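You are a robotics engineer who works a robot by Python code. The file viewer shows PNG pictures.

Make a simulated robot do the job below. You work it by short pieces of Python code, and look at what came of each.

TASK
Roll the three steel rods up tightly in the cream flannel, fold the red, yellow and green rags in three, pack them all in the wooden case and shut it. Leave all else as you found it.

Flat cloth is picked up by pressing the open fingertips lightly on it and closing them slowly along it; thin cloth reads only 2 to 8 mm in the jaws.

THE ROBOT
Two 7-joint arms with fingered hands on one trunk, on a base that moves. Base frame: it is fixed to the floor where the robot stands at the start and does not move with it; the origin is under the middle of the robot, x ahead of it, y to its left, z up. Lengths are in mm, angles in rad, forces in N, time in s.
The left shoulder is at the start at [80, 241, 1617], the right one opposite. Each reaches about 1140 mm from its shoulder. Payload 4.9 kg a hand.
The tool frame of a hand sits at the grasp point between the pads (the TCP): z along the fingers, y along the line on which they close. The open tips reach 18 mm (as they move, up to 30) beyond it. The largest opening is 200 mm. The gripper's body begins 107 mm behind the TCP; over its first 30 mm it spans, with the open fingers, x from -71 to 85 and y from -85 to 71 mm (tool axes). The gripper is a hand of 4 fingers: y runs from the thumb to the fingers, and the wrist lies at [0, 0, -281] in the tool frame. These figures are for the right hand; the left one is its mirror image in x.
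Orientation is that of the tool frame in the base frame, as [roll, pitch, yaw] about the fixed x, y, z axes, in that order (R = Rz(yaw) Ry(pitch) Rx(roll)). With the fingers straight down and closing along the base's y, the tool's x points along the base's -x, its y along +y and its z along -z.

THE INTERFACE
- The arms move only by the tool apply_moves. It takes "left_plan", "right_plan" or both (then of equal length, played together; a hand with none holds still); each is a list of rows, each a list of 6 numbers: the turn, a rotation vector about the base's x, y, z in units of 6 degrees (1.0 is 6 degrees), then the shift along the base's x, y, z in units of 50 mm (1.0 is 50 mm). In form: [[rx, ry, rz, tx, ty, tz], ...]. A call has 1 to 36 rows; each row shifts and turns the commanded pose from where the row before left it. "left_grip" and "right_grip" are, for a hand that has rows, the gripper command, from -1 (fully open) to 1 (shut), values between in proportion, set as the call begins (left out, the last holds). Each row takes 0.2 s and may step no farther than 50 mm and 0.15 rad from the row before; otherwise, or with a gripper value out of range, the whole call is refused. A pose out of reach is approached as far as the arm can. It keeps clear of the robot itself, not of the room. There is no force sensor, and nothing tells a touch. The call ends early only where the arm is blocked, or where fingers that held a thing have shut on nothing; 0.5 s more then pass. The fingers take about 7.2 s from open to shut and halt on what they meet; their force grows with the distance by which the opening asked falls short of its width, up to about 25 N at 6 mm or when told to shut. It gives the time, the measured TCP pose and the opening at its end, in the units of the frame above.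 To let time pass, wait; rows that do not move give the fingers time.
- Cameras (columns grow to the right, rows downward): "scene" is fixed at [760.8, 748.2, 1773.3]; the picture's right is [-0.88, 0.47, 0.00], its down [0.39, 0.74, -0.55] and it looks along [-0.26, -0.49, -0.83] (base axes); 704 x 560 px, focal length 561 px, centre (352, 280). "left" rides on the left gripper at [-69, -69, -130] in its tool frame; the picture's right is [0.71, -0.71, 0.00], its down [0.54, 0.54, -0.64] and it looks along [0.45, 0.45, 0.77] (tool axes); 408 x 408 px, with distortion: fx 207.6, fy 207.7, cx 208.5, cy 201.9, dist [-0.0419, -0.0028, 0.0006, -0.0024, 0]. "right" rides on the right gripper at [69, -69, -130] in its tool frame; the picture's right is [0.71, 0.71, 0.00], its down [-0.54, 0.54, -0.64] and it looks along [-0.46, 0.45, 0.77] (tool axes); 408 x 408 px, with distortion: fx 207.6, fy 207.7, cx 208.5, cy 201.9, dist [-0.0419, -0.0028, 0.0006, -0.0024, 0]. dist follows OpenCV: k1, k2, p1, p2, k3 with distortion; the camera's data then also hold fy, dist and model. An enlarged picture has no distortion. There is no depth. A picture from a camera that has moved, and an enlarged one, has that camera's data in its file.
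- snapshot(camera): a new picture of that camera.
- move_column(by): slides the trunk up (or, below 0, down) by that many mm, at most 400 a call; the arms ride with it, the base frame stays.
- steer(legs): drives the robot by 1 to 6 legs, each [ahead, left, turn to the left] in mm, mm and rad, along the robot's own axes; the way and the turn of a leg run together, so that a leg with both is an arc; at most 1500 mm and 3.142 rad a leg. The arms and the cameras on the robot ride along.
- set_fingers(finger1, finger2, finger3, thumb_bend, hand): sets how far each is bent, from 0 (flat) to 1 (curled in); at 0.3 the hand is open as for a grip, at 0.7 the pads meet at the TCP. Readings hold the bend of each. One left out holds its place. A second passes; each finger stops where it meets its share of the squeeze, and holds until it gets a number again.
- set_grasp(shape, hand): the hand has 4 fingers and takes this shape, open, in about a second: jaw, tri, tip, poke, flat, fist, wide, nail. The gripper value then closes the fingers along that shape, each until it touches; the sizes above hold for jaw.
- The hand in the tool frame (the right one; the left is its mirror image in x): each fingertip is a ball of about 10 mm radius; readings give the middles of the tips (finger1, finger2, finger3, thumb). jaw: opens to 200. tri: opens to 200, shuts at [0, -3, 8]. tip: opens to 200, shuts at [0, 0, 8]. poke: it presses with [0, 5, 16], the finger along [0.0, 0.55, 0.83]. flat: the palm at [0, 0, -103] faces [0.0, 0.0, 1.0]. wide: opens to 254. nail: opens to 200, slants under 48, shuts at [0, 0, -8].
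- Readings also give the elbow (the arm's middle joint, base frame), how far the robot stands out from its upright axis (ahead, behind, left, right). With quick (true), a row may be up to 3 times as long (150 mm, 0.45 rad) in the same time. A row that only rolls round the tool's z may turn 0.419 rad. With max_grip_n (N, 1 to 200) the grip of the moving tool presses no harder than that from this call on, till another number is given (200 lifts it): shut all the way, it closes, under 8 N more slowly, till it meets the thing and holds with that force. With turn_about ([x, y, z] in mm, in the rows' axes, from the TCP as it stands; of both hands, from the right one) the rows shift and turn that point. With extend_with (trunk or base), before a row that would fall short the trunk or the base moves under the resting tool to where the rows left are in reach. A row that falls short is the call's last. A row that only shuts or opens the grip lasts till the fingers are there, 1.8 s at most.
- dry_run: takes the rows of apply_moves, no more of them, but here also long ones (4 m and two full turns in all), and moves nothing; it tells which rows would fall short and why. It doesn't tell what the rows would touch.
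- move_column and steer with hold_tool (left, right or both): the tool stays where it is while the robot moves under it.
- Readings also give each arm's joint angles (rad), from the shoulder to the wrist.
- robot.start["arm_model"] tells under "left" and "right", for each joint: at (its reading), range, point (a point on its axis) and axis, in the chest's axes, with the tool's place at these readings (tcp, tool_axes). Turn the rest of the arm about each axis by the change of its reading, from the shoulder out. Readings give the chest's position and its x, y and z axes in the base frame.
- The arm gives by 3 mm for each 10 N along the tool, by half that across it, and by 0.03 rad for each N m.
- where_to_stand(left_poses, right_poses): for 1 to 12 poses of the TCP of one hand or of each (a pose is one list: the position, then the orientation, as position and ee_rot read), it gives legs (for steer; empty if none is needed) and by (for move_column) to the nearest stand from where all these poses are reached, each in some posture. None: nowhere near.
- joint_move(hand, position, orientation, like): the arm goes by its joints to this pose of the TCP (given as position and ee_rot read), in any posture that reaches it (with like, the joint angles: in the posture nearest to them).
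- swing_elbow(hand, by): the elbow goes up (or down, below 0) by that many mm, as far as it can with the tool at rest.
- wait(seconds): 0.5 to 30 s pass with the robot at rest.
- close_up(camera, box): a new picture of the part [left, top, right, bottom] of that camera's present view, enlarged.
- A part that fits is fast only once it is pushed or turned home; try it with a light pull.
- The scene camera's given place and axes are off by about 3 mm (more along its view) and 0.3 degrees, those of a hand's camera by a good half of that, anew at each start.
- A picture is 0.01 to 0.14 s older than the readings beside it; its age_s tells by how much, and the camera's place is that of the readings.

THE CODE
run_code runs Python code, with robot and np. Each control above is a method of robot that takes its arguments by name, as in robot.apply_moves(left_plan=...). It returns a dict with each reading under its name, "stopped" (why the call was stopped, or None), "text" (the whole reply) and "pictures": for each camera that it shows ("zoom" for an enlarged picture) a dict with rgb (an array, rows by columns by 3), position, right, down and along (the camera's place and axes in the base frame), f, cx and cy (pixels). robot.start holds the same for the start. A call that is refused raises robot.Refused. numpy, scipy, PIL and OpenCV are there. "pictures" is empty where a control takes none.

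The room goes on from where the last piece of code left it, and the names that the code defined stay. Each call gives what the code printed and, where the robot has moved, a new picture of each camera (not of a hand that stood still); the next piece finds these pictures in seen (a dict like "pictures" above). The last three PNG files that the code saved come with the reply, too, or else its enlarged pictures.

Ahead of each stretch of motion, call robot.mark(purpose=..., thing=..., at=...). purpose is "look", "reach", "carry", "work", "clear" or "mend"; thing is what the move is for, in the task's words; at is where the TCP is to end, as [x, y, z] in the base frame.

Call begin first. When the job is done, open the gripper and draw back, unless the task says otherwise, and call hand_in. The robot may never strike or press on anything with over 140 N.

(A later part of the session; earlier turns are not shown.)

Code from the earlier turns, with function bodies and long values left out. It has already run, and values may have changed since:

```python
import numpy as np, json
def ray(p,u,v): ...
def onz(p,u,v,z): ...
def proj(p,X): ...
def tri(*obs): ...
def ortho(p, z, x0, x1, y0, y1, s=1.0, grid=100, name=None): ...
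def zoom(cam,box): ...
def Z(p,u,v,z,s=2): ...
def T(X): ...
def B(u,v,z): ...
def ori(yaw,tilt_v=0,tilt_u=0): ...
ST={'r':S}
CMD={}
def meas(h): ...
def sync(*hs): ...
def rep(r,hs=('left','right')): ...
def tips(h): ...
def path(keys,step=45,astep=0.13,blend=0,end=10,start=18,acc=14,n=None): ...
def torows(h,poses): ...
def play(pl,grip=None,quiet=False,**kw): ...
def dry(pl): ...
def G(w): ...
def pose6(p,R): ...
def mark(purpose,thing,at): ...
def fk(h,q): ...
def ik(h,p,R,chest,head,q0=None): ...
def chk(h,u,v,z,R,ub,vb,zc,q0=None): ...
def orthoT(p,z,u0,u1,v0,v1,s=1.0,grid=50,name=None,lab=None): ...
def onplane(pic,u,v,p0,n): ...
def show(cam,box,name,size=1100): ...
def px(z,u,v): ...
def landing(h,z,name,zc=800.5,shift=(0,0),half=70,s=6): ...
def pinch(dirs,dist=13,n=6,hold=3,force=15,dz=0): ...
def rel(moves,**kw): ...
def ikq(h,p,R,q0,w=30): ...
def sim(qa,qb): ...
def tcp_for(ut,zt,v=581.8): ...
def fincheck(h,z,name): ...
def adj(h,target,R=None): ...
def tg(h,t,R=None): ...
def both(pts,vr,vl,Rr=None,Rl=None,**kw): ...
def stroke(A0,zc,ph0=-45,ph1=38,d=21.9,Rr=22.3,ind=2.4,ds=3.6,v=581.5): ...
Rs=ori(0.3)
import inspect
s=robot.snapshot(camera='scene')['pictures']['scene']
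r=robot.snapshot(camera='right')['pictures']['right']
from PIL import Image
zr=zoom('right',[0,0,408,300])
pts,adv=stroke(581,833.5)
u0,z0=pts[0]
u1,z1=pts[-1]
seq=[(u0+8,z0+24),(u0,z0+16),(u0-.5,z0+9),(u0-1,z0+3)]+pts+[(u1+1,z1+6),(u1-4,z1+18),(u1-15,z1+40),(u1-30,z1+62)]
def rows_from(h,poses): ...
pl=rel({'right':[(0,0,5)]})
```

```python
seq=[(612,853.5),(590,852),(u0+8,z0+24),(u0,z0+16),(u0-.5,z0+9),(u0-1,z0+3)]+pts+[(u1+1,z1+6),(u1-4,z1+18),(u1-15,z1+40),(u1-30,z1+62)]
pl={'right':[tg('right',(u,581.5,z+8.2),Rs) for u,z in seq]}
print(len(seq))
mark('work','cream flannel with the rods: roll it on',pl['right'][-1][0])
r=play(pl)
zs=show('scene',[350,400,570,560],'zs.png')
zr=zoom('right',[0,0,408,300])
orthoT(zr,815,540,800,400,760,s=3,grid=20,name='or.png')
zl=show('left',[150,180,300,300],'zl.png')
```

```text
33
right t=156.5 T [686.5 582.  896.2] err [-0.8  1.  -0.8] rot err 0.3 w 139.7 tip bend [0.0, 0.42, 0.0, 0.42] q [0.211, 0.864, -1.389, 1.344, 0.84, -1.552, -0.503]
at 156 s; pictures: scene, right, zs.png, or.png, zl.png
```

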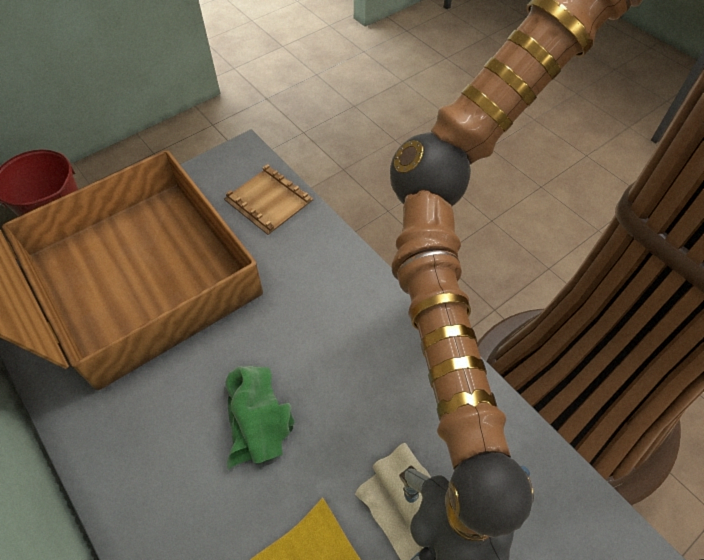

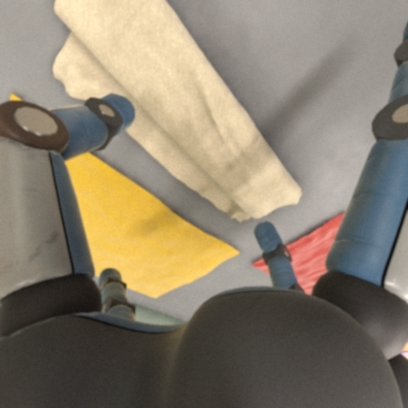

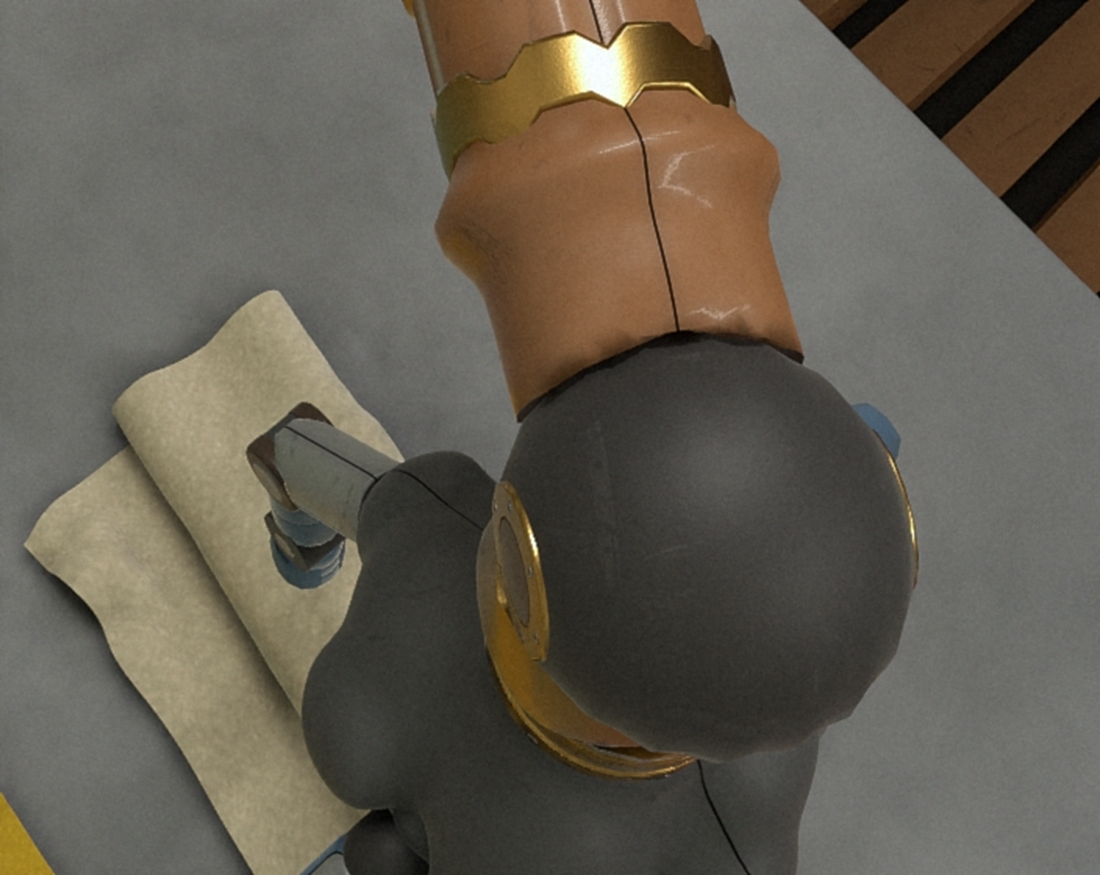

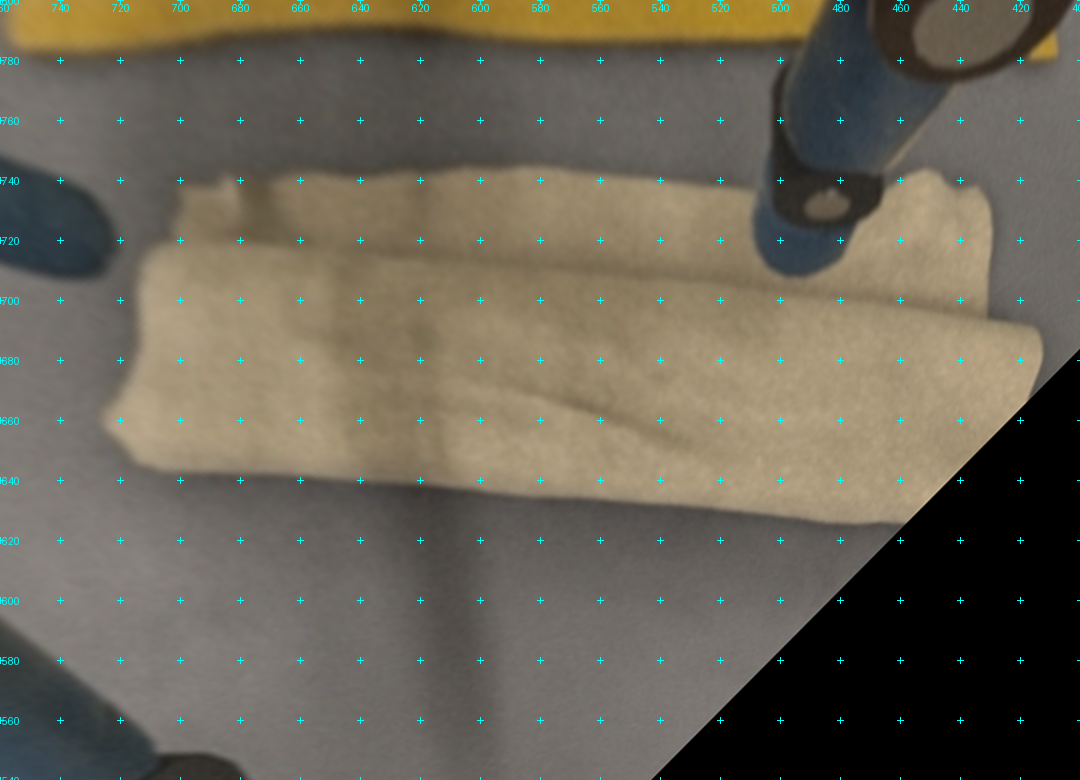

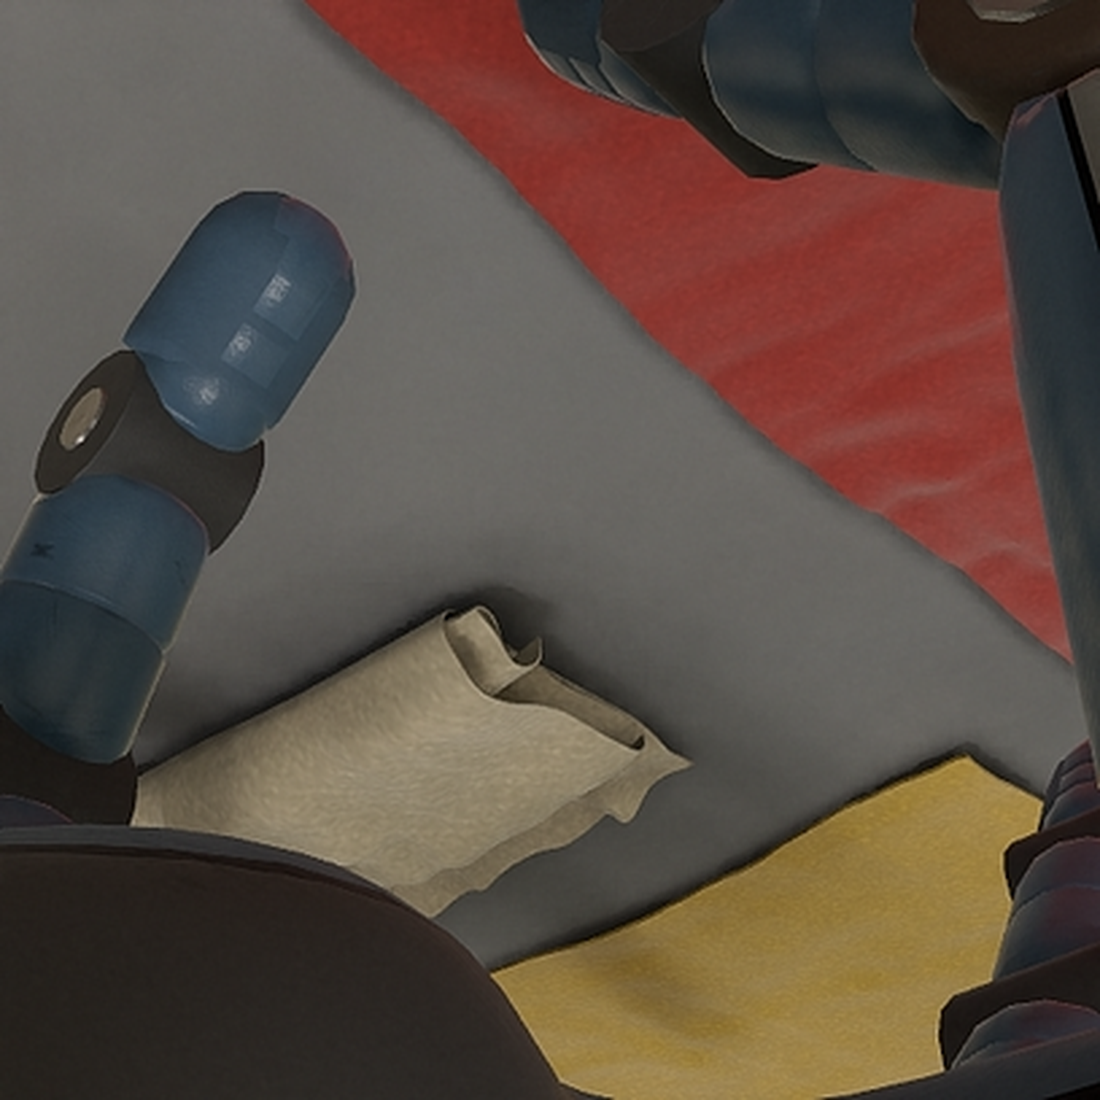

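```python
pts,adv=stroke(650,833.0,ph0=-22,ph1=20); print(adv,len(pts),pts[0],pts[-1])
u0,z0=pts[0];u1,z1=pts[-1]
R3=ori(-4.1)
seq=[(668,878),(650,863),(u0+1,z0+19),(u0,z0+9),(u0-.5,z0+3)]+pts+[(u1+.5,z1+5),(u1-1,z1+16),(u1-10,z1+40),(u1-28,z1+66)]
Rl_=[ori(-1.2),ori(-2.8)]+[R3]*(len(seq)-2)
pl={'right':[tg('right',(u,581.5-0.077*(u-650),z+8.2),R) for (u,z),R in zip(seq,Rl_)]}
mark('work','cream flannel with the rods: roll it onto its end',pl['right'][-1][0])
r=play(pl)
zs=show('scene',[300,400,520,560],'zs.png')
zr=zoom('right',[0,0,408,300])
orthoT(zr,815,600,860,400,760,s=3,grid=20,name='or.png')
zl=show('left',[170,200,300,310],'zl.png')
```

```text
62.1307330597903 19 (np.float64(641.6462729668251), np.float64(828.9761999568394)) (np.float64(763.5577822559526), np.float64(829.2551454435257))
right t=162.5 T [735.6 574.7 902.5] err [-0.5  0.3 -1.4] rot err 0.4 w 141.2 tip bend [0.0, 0.42, 0.0, 0.42] q [0.154, 0.922, -1.339, 1.192, 0.881, -1.511, -0.515]
at 162 s; pictures: scene, right, zs.png, or.png, zl.png
```

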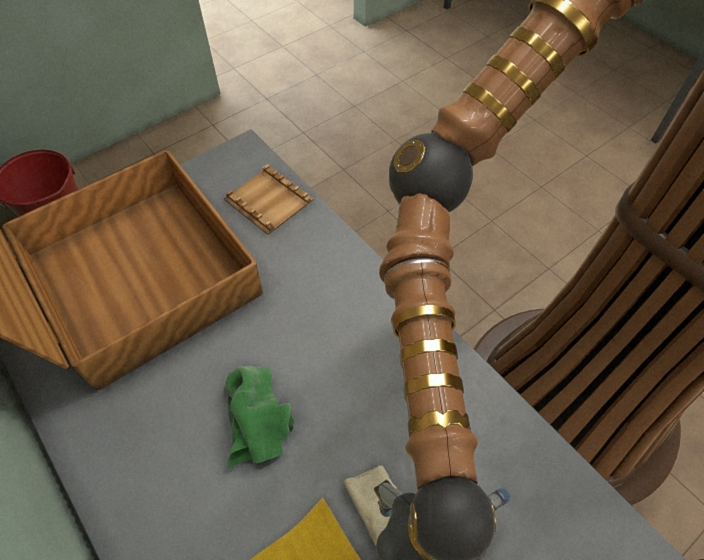

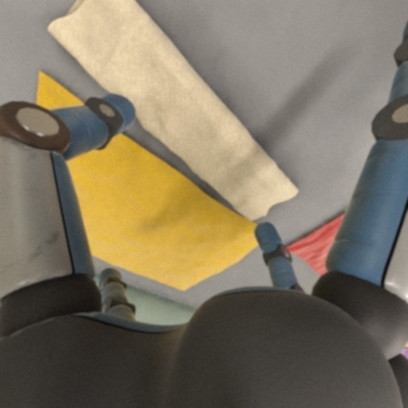

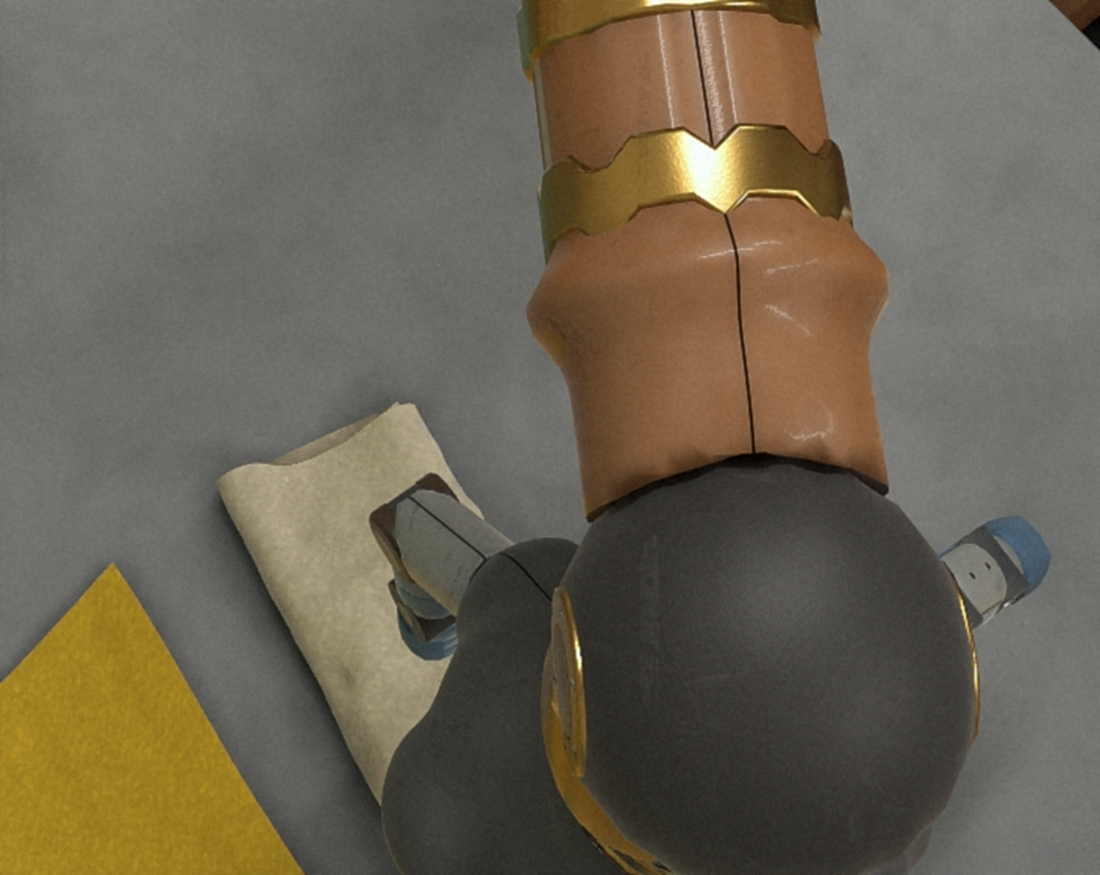

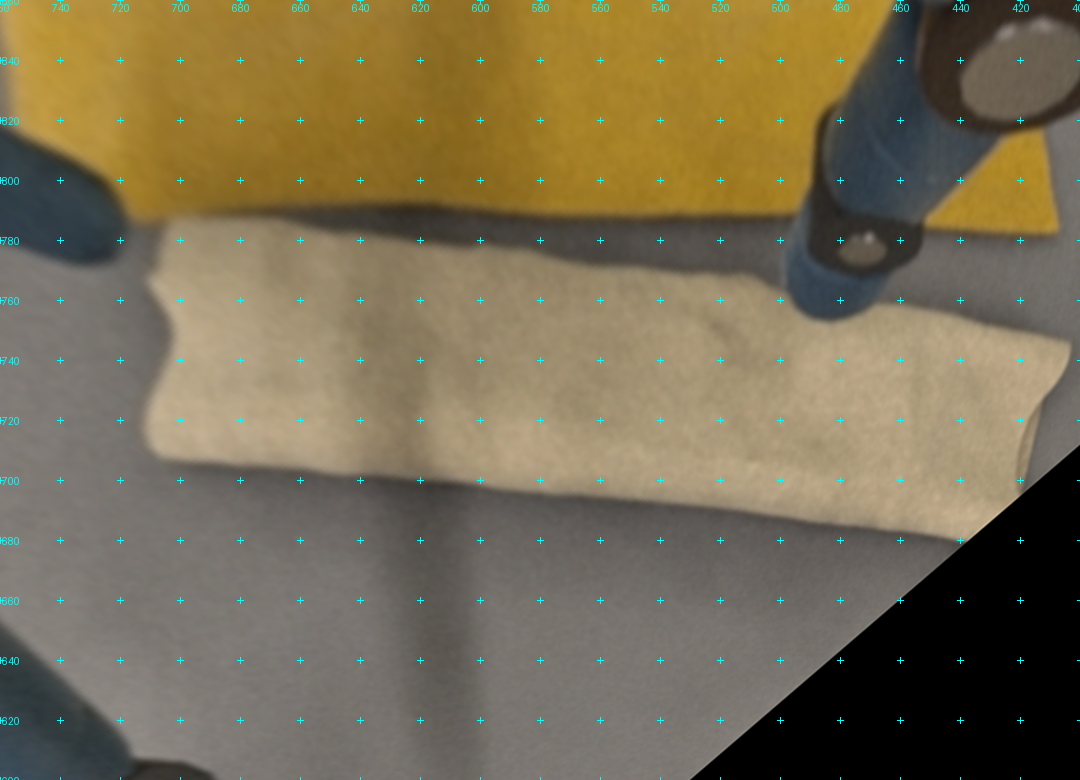

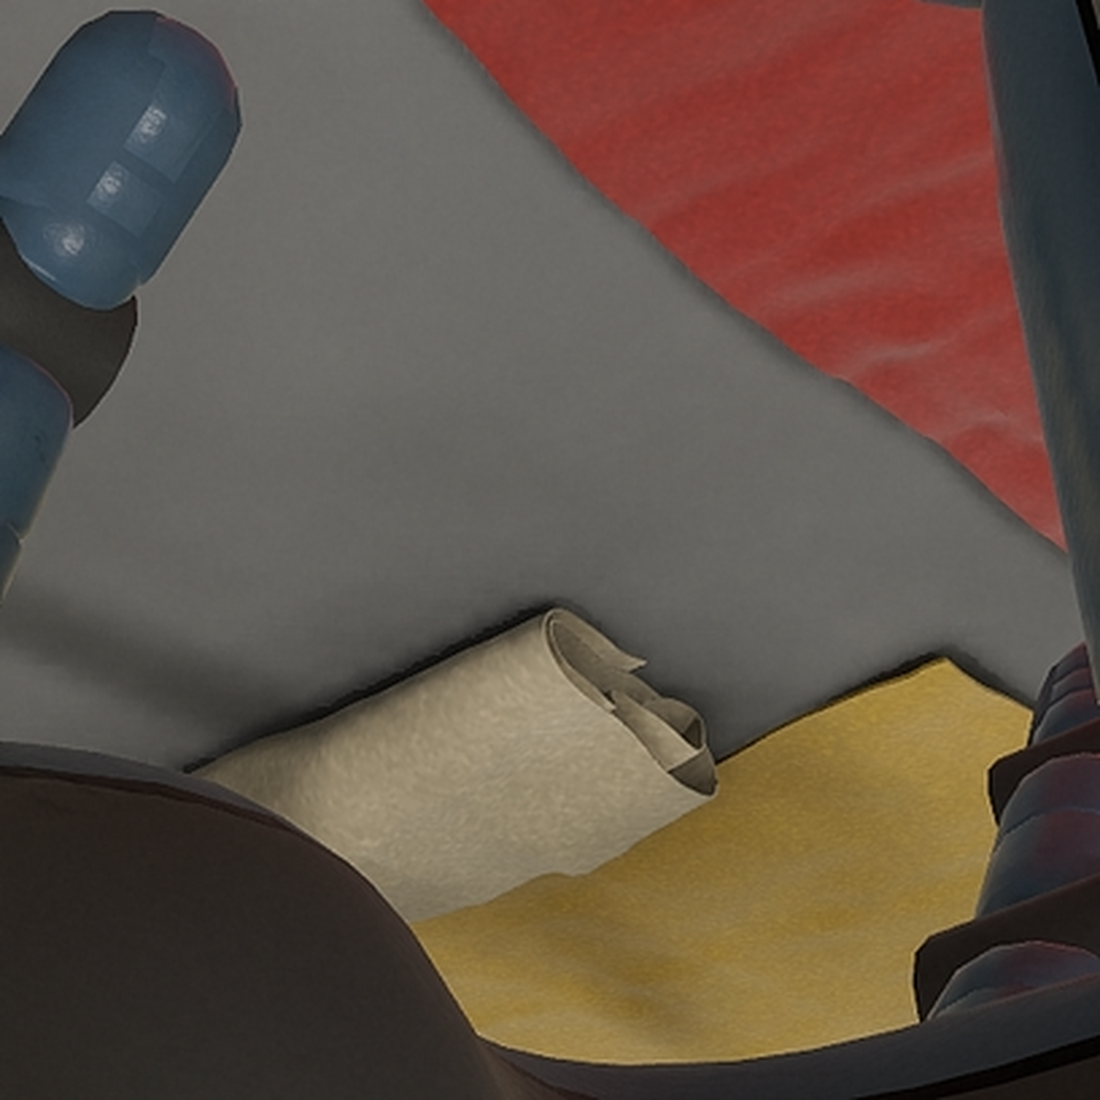

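```python
P_roll=zr
zg=show('scene',[200,340,360,520],'zg.png')
orthoT(zg,805,700,940,90,450,s=3,grid=20,name='og.png')
zr2=zoom('right',[0,40,300,340])
orthoT(zr2,801,740,1130,360,840,s=2.2,grid=20,name='oy.png')
print(tips('left'))
r=ST['r']
print({k:v for k,v in r.items() if k not in('pictures','text')})
```

```text
[[354.9 849.3 911.8]
 [499.3 822.9 891.9]
 [645.7 848.7 913.7]
 [499.8 876.  892.2]]
{'stopped': None, 't': 162.5, 'left_position': [346.0, 922.8, 900.2], 'left_ee_rot': [-3.138, -0.002, 0.173], 'left_grip_width': 33.4, 'left_shape': 'tip', 'left_bend': [0.0, 0.63, 0.0, 0.63], 'left_fingertips': [[-144.9, 0.1, -11.9], [-0.5, 26.5, 8.2], [145.9, 0.6, -13.2], [-0.1, -26.6, 8.1]], 'left_joint angles': [1.536, 0.915, -2.012, 2.084, 0.792, -1.574, -0.871], 'left_elbow': [-30.0, 1101.0, 1210.0], 'right_position': [625.6, 692.9, 902.5], 'right_ee_rot': [-3.14, 0.005, -3.044], 'right_grip_width': 141.2, 'right_shape': 'tip', 'right_bend': [0.0, 0.42, 0.0, 0.42], 'right_fingertips': [[146.1, 0.5, -13.7], [0.1, 79.8, 7.8], [-146.9, 0.6, -12.9], [-0.4, -79.1, 10.1]], 'right_joint angles': [0.154, 0.922, -1.339, 1.192, 0.881, -1.511, -0.515], 'right_elbow': [424.0, 328.0, 1234.0], "right joints allow a turn about the tool's z of": [3.84, -2.618], 'trunk travel left (down, up)': [-515.0, 325.0], 'robot x, y, heading': [-56.8, 503.0, 0.173], 'stands out': [860.0, 300.0, 680.0, 340.0], 'chest position': [-52.4, 507.7, 1497.2], 'chest axes': [[0.9851, 0.1718, -0.0036], [-0.1718, 0.9851, -0.0016], [0.0033, 0.0022, 1.0]]}
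at 162 s; pictures: zg.png, og.png, oy.png
```

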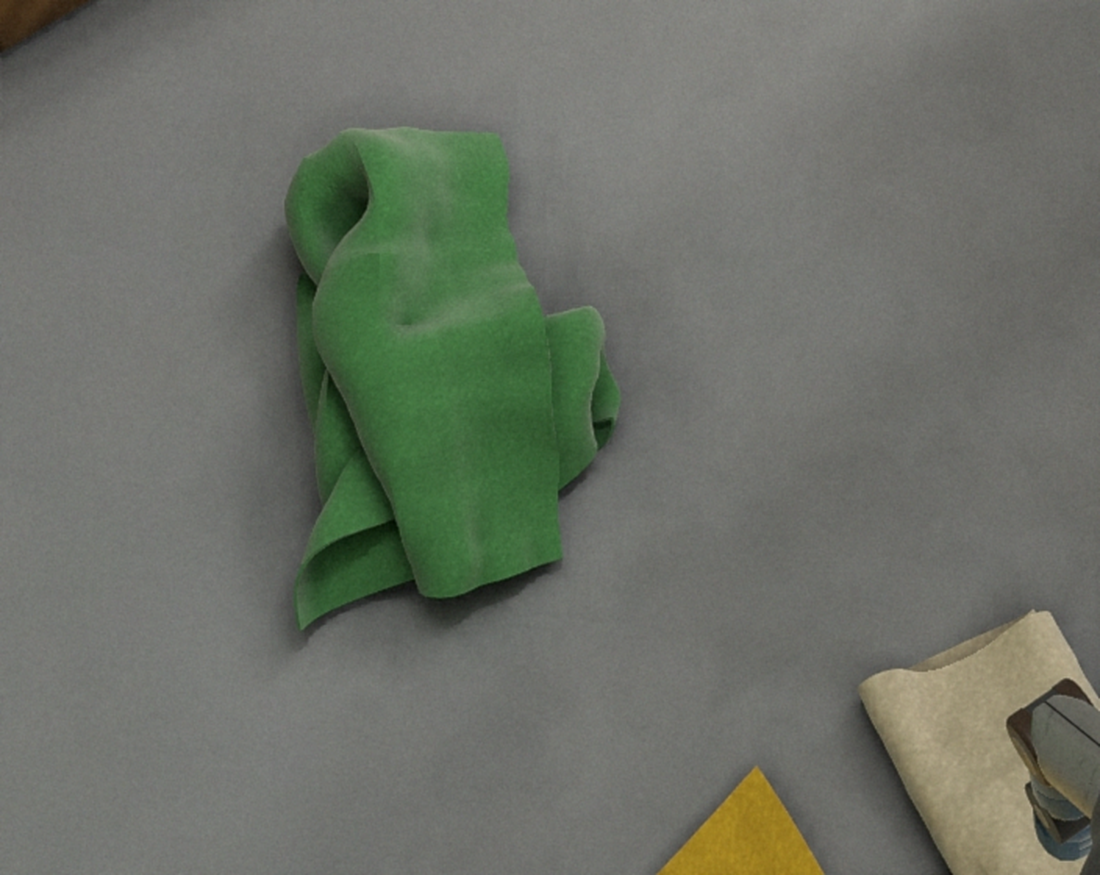

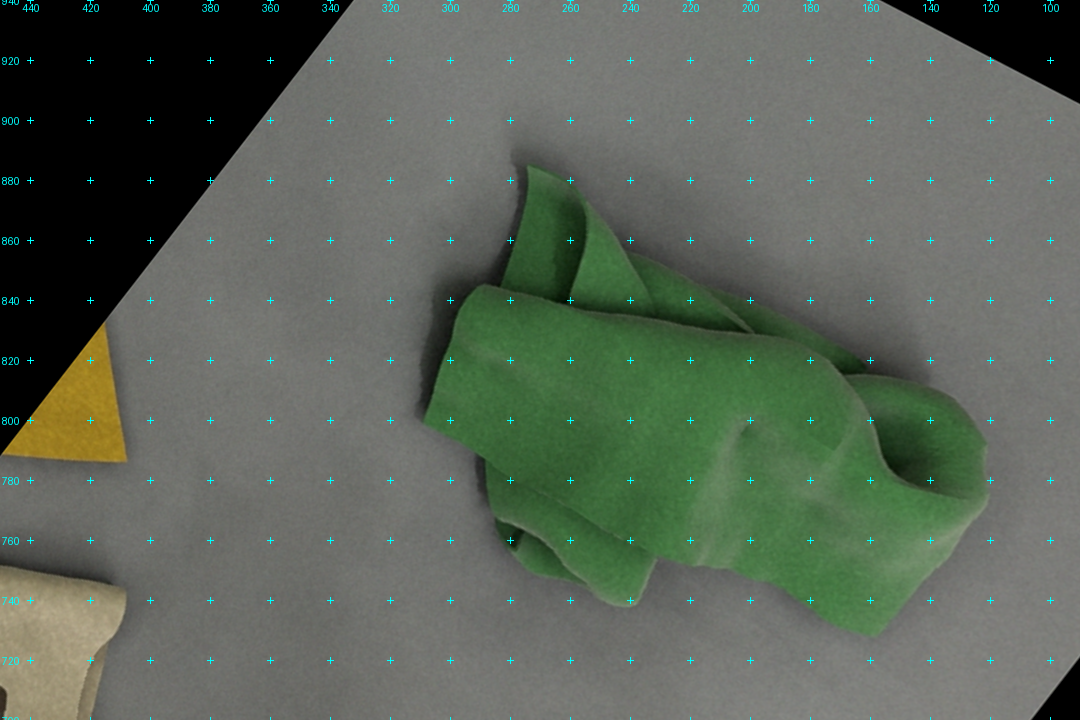

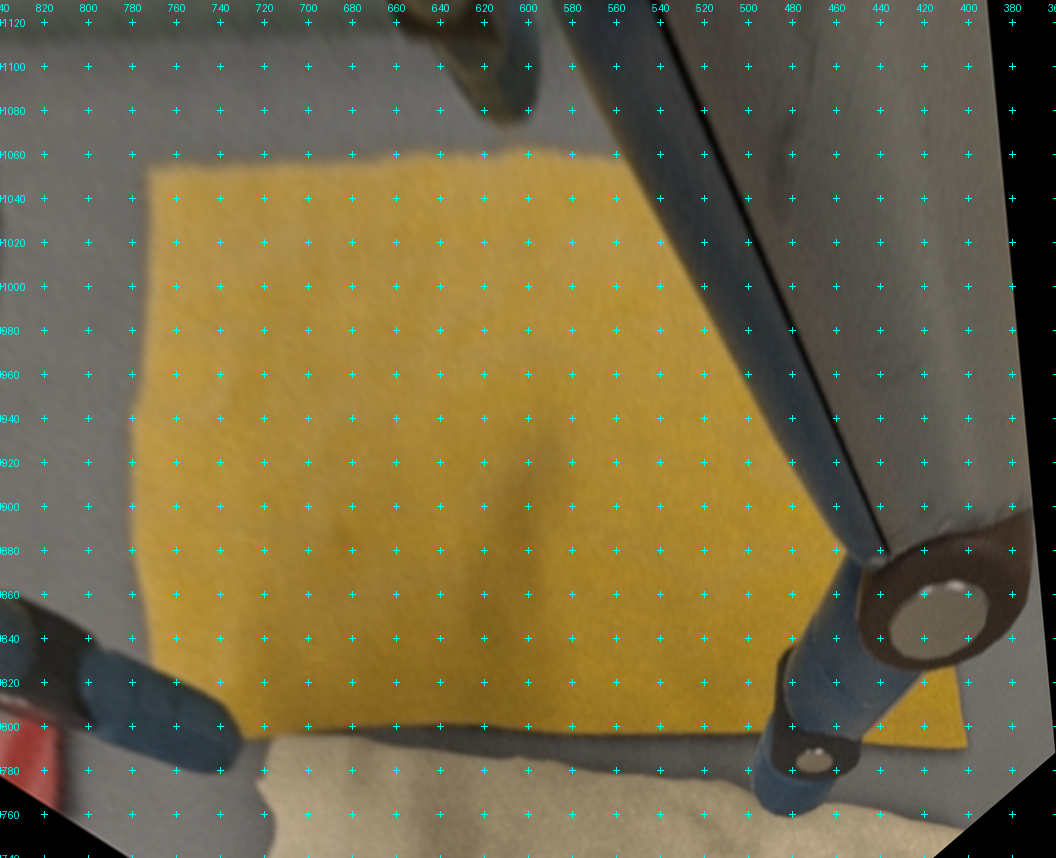

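```python
from scipy.spatial.transform import Rotation as Ro
def longrows(h,keys):
    p,R=CMD[h]; out=[]
    for q,S in keys:
        out.append([float(x) for x in list((S*R.inv()).as_rotvec()/np.radians(6))+list((np.array(q)-p)/50)]); p,R=np.array(q),S
    return out
def dryk(kr,kl):
    r=robot.dry_run(right_plan=longrows('right',kr),left_plan=longrows('left',kl))
    return r['text']
RL=ori(-180)
sp=[230,200,190,180,170,160,150,140]
kr=[(B(550,560-s/2,830),ori(0)) for s in sp]; kl=[(B(550,560+s/2,830),RL) for s in sp]
print(dryk(kr,kl))
```

```text
every row is in reach
left fingertips at the last pose, as now bent (base frame): [[291.0, 690.0, 843.0], [439.0, 689.0, 823.0], [578.0, 740.0, 844.0], [429.0, 742.0, 823.0]]
right fingertips at the last pose, as now bent (base frame): [[313.0, 553.0, 843.0], [443.0, 656.0, 821.0], [600.0, 603.0, 842.0], [470.0, 500.0, 820.0]]
at 162 s; pictures: scene
```

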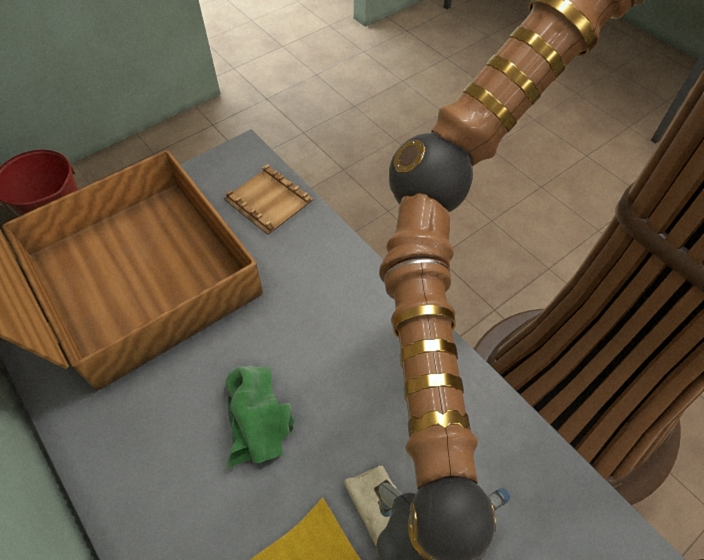

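```python
zl=show('left',[0,0,408,408],'zl.png')
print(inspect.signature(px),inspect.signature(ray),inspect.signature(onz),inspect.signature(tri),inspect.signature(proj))
p0=np.array(ST['r']['left_position']); R0=Ro.from_euler('xyz',ST['r']['left_ee_rot'])
def rayz(z,u,v):
    k=z['k']; 
    d=np.array(z['along'])+ (u/k-z['cx'])/z['f']*np.array(z['right'])+(v/k-z['cy'])/z['f']*np.array(z['down'])
    return np.array(z['position']),d/np.linalg.norm(d)
print(zl['k'],zl['rgb'].shape)
for nm,(a,b),ax,val in [('th tip',(609,449),0,0),('th dip',(644,441),0,-11),('th pip',(760,437),0,-14),('f1 pip',(118,343),1,-14),('f1 dip',(60,160),1,-11),('f2 dip',(447,592),0,-11),('f2 pip',(385,708),0,-14)]:
    o,d=rayz(zl,a,b); o=R0.inv().apply(o-p0); d=R0.inv().apply(d)
    t=(val-o[ax])/d[ax]; print(nm,o+t*d)
zr3=show('right',[150,100,408,358],'zr3.png')
```

```text
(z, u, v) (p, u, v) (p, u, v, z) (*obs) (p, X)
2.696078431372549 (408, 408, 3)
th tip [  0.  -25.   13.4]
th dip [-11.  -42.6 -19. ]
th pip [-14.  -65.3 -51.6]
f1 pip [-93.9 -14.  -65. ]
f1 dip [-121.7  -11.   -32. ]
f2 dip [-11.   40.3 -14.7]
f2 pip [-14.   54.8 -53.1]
at 162 s; pictures: zl.png, zr3.png
```

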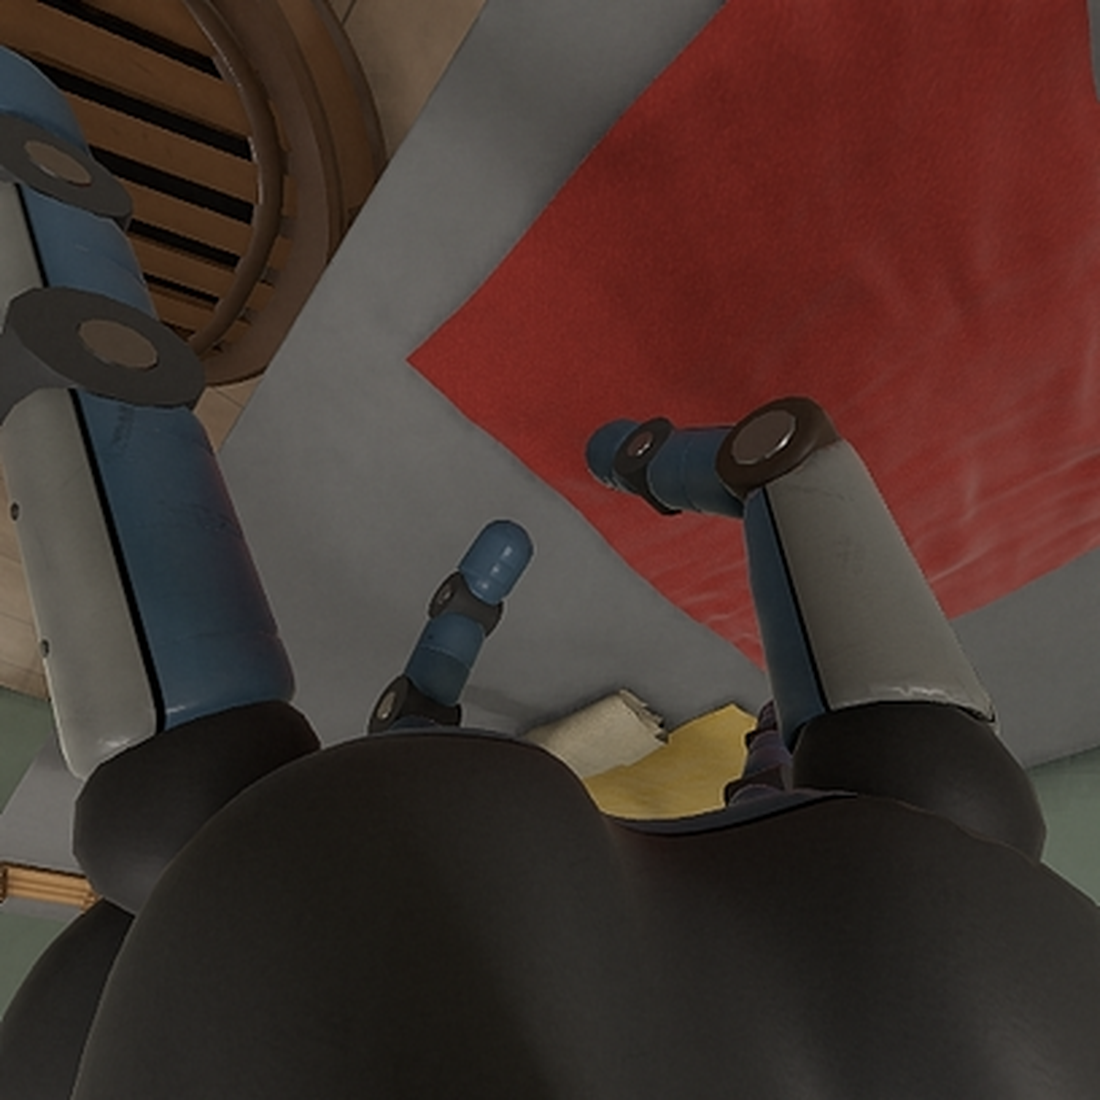

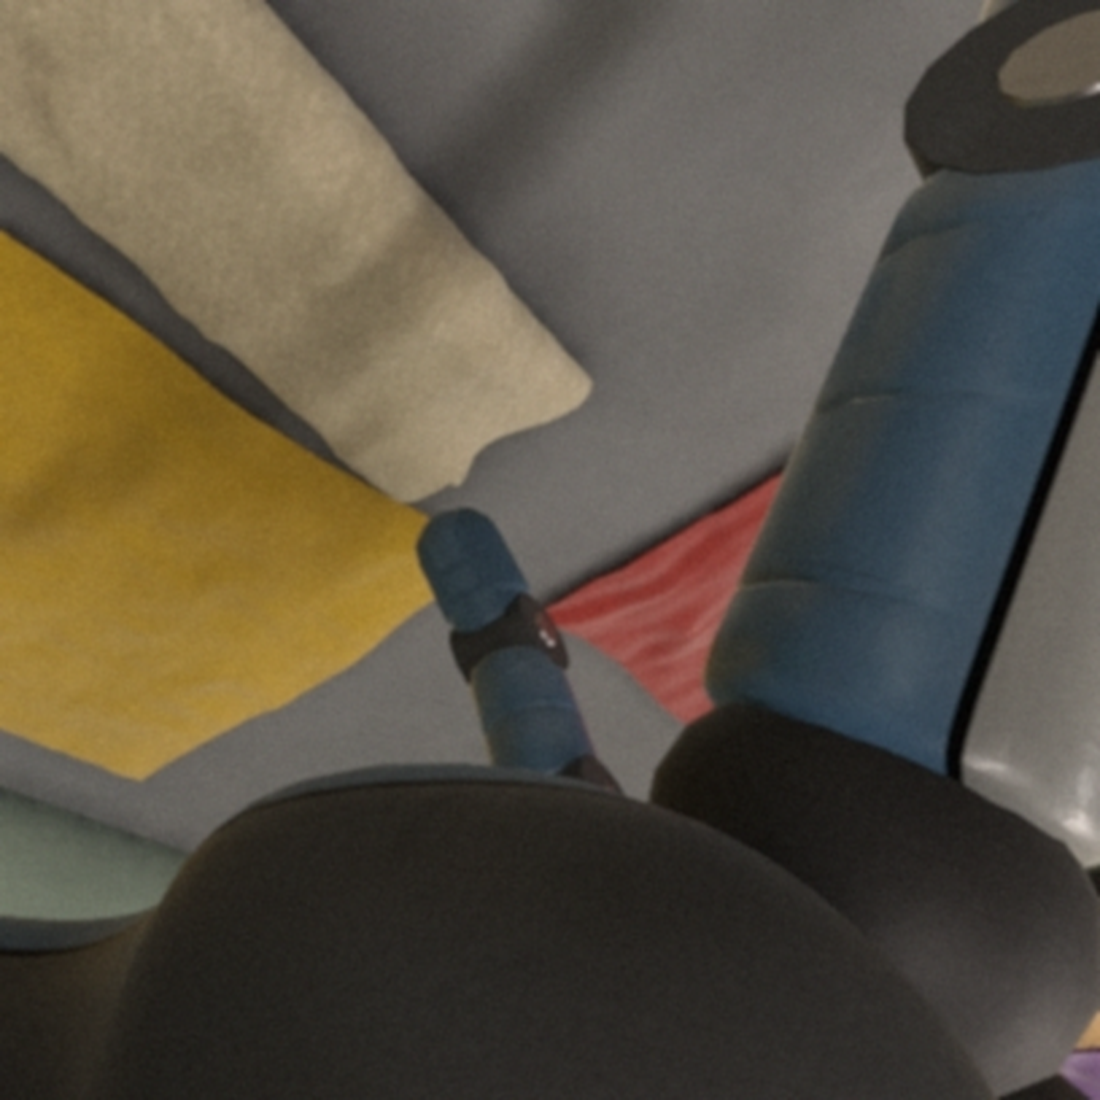

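```python
r=ST['r']
am=robot.start['arm_model']
print([ (j['range'],j['point'],j['axis']) for j in am['right']['joints']] if 'joints' in am['right'] else am['right'])
ch=np.array(r['chest position']); print(T(ch))
for h in ('right','left'):
    p=np.array(r[h+'_position']);R=Ro.from_euler('xyz',r[h+'_ee_rot']);W=p+R.apply([0,0,-281])
    print(h,T(np.array(r[h+'_elbow'])),T(W),np.linalg.norm(W-np.array(r[h+'_elbow'])))
    print(fk(h,r[h+'_joint angles']))
```

```text
{'at': [1.06971, 0.79762, -1.24233, 1.39103, 0.74962, -1.67133, -1.4282], 'range': [[-1.8675, 1.8675], [-1.15192, 2.16421], [-2.56563, 2.56563], [0.03491, 2.56563], [-2.86234, 2.86234], [-2.00713, 2.00713], [-3.00197, 3.00197]], 'point': [[74.8, -240.8, 110.7], [75.1, -240.8, 0.4], [121.5, -325.0, -93.2], [268.6, -510.9, -301.8], [405.8, -519.8, -318.0], [682.1, -480.3, -288.5], [682.5, -480.2, -358.5]], 'axis': [[0.003, -0.0001, -1.0], [-0.877, -0.4804, -0.0026], [0.3459, -0.6277, -0.6974], [0.0326, -0.7348, 0.6775], [0.9844, 0.1407, 0.1052], [0.1415, -0.9899, 0.0], [0.0049, 0.0007, -1.0]], 'slides': [False, False, False, False, False, False, False], 'tcp': [683.5, -480.1, -569.2], 'tool_axes': [[-1.0, 0.0007, -0.0049], [0.0007, 1.0, 0.0007], [0.0049, 0.0007, -1.0]]}
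[  35.9  509.1 1497.2]
right [ 474.2  250.  1234. ] [ 734.3  575.3 1183.5] 419.5129956468394
(array([ 699.7,   66.6, -589.2]), array([[-1. ,  0.1,  0. ],
       [ 0.1,  1. ,  0. ],
       [-0. ,  0. , -1. ]]), [array([  74.8, -240.8,  110.7]), array([  75.1, -240.8,    0.4]), array([ 181. , -257.2,  -80.4]), array([ 439.9, -256.6, -261.2]), array([ 539.5, -166.2, -293.9]), array([ 696. ,   66.3, -308.5]), array([ 696.9,   66.5, -378.5])])
left [ 160.2 1089.7 1210. ] [ 499.3  848.4 1181.2] 417.2114895143677
(array([ 463. ,  341.6, -592.9]), array([[ 1.,  0.,  0.],
       [ 0., -1.,  0.],
       [ 0., -0., -1.]]), [array([ 74.8, 241.1, 110.7]), array([ 75.2, 241.1,   0.4]), array([ 79.1, 347.4, -81.3]), array([ 125.3,  583.3, -286.1]), array([ 245.8,  521. , -314. ]), array([ 460.7,  340.5, -312.2]), array([ 461.3,  340.8, -382.2])])
at 162 s; pictures: none, as the robot has not moved
```

```python
def segd(a,b,c,d):
    t=np.linspace(0,1,41)[:,None]; P=a+(b-a)*t; Q=c+(d-c)*t
    return np.min(np.linalg.norm(P[:,None]-Q[None],axis=2))
def elbow(h,base,hd,zc,tcp,sw=45):
    c,s=np.cos(np.radians(hd)),np.sin(np.radians(hd)); sg=1 if h=='left' else -1
    S=np.array([base[0]+75*c-sg*241*s,base[1]+75*s+sg*241*c,zc]); W=np.array(tcp)+[0,0,281]
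    D=np.linalg.norm(W-S); L1,L2=450,419
    if D>L1+L2: return S,None,W,D
    a=(L1**2-L2**2+D*D)/(2*D); rr=np.sqrt(L1**2-a*a); e=(W-S)/D
    dn=np.array([0,0,-1.])-e*(-e[2]); dn/=np.linalg.norm(dn); sd=np.cross(e,dn)*(-1)
    out=np.array([-s,c,0])*sg
    if sd@np.cross([0,0,1],e)*sg<0: sd=-sd
    return S,S+a*e+rr*(np.cos(np.radians(sw))*dn+np.sin(np.radians(sw))*sd),W,D
print(elbow('right',(35,506),0,1497,(735.6,574.7,902.5)),elbow('left',(35,506),0,1497,(500,850,900)))
for far in ('left','right'):
  sg=1 if far=='left' else -1
  near='right' if far=='left' else 'left'
  for off,ub,hd in [(0,35,0),(60,35,0),(100,35,0),(150,35,0),(100,35,-15),(200,60,-25)]:
    res=[]
    for dv in (185,60,-60,-185):
        S1,E1,W1,D1=elbow(far,(ub,sg*off),sg*hd,1497,(625,sg*dv,820),55);S2,E2,W2,D2=elbow(near,(ub,sg*off),sg*hd,1497,(440,sg*dv,820),55)
        res.append((int(D1),None if E1 is None else int(segd(E1,W1,E2,W2))))
    print(far,off,ub,hd,res)
```

```text
(array([ 110.,  265., 1497.]), array([ 448.3,  270.2, 1200.3]), array([ 735.6,  574.7, 1183.5]), np.float64(765.2265677562431)) (array([ 110.,  747., 1497.]), array([ 114.1, 1004.3, 1127.8]), array([ 500,  850, 1181]), np.float64(512.4109678763716))
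left 0 35 0 [(652, 121), (674, 146), (715, 160), (776, 165)]
left 60 35 0 [(659, 135), (692, 154), (743, 163), (811, 164)]
left 100 35 0 [(668, 142), (707, 158), (763, 164), (835, 162)]
left 150 35 0 [(681, 150), (729, 162), (790, 165), (868, 151)]
left 100 35 -15 [(616, 147), (654, 165), (709, 173), (782, 174)]
left 200 60 -25 [(594, 168), (647, 178), (715, 180), (799, 179)]
right 0 35 0 [(652, 121), (674, 146), (715, 160), (776, 165)]
right 60 35 0 [(659, 135), (692, 154), (743, 163), (811, 164)]
right 100 35 0 [(668, 142), (707, 158), (763, 164), (835, 162)]
right 150 35 0 [(681, 150), (729, 162), (790, 165), (868, 151)]
right 100 35 -15 [(616, 147), (654, 165), (709, 173), (782, 174)]
right 200 60 -25 [(594, 168), (647, 178), (715, 180), (799, 179)]
at 162 s; pictures: none, as the robot has not moved
```

```python
zl2=zoom('left',[215,235,300,310])
orthoT(zl2,801,740,900,660,840,s=5,grid=10,name='oyl.png')
Rr=ori(30);Rl=ori(-200)
kr=[(B(813,440,820),Rr),(B(807,449,1055),Rr),(B(650,280,1055),Rr),(B(425,280,820),Rr),(B(440,245,850),ori(-60)),(B(440,245,820),ori(-90)),(B(440,360,920),ori(-90)),(B(440,480,820),ori(-90)),(B(440,600,820),ori(-90))]
kl=[(B(822,738,820),Rl),(B(818,728,1055),Rl),(B(661,559,1055),Rl),(B(436,559,820),Rl),(B(625,450,850),ori(-240)),(B(625,245,820),ori(-270)),(B(625,360,920),ori(-270)),(B(625,480,820),ori(-270)),(B(625,600,820),ori(-270))]
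print(dryk(kr,kl))
```

```text
every row is in reach
left fingertips at the last pose, as now bent (base frame): [[488.0, 841.0, 833.0], [486.0, 694.0, 813.0], [538.0, 555.0, 834.0], [540.0, 703.0, 813.0]]
right fingertips at the last pose, as now bent (base frame): [[304.0, 811.0, 833.0], [408.0, 681.0, 811.0], [354.0, 523.0, 832.0], [252.0, 654.0, 810.0]]
at 162 s; pictures: scene, oyl.png
```

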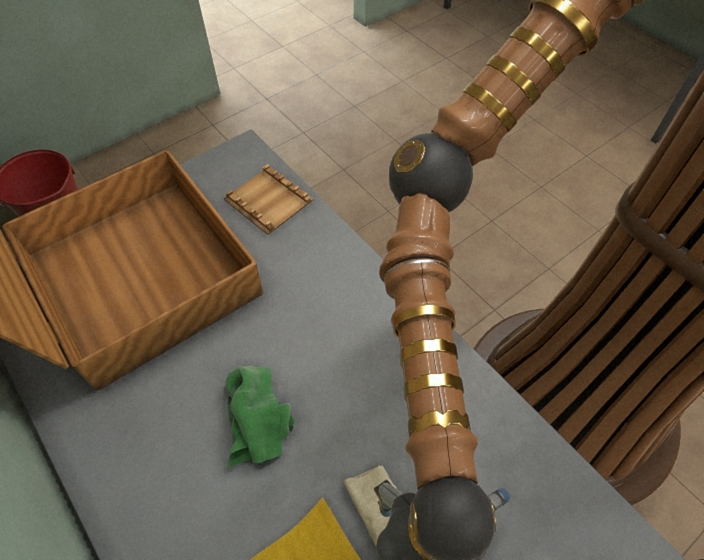

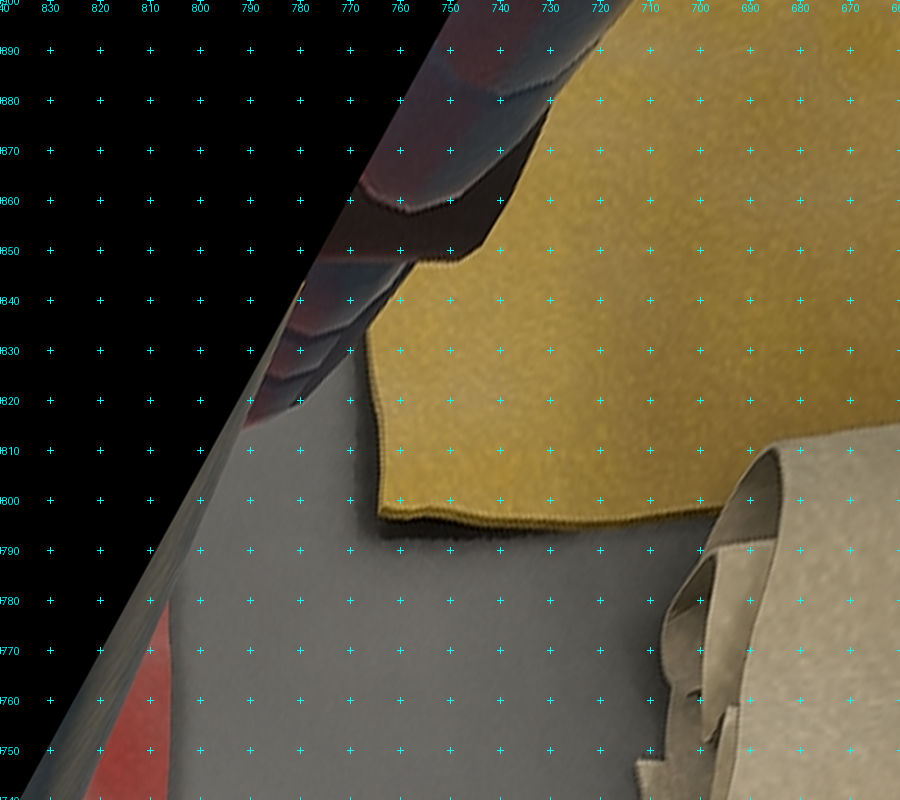

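```python
Rr=ori(30);Rl=ori(-200)
PR=np.array([814,441.]);PL=np.array([824,735.])
mark('reach','yellow rag: near corners',B(*PR,818))
pl=path({'right':[tg('right',(800,470,885),ori(22)),tg('right',(*PR,832),Rr)],'left':[tg('left',(790,750,890),ori(-197)),tg('left',(*PL,832),Rl)]},blend=25,n=18)
r=play(pl,grip={'right':G(30),'left':G(30)})
print(tips('right'),tips('left'))
```

```text
right t=167.2 T [814.5 440.4 831.7] err [-0.1 -0.1 -0.7] rot err 0.2 w 29.7 tip bend [0.0, 0.64, 0.0, 0.64] q [0.227, 0.96, -1.4, 0.874, 0.99, -1.304, -1.419]
left t=167.2 T [824.2 734.2 831.5] err [ 0.6 -0.8  0.1] rot err 0.3 w 30.4 tip bend [0.0, 0.64, 0.0, 0.64] q [0.501, 0.983, -1.503, 0.951, 1.033, -1.286, -1.41]
[[688.3 368.1 845. ]
 [803.4 461.8 824. ]
 [939.7 512.8 844.6]
 [827.  419.5 823.5]] [[691.4 782.9 841.7]
 [815.5 711.2 823.9]
 [959.6 684.2 843. ]
 [832.6 757.4 823.4]]
at 167 s; pictures: scene, right, left
```

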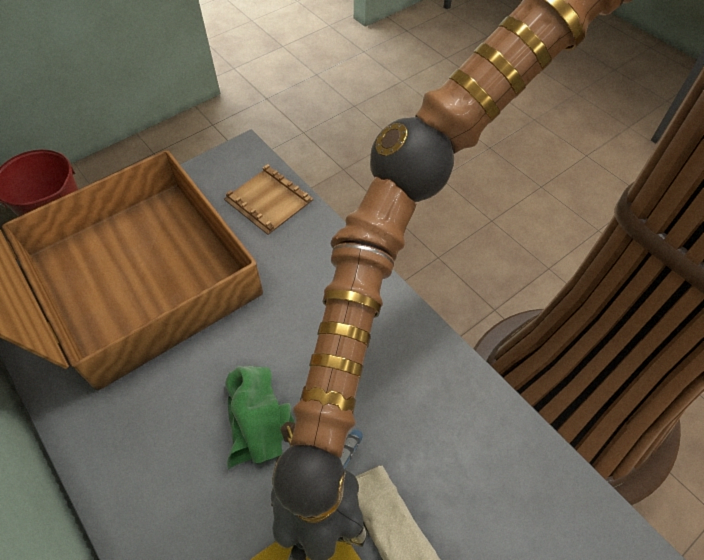

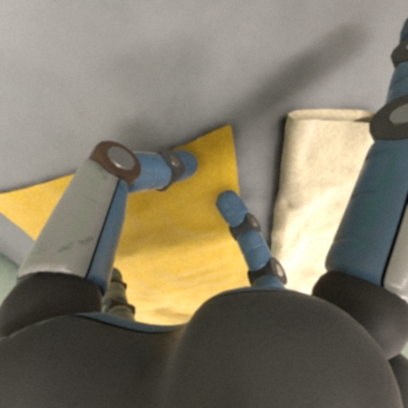

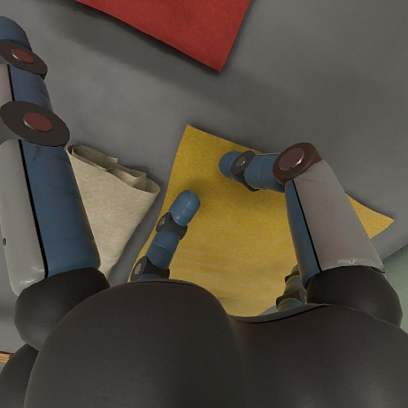

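```python
zr=zoom('right',[130,100,300,270]); zl=zoom('left',[130,100,300,270])
landing('right',zr,'lr.png'); landing('left',zl,'ll.png')
P_red2=zoom('left',[40,0,300,100])
orthoT(P_red2,801,660,860,760,960,s=4,grid=20,name='ored.png')
```

```text
at 167 s; pictures: lr.png, ll.png, ored.png
```

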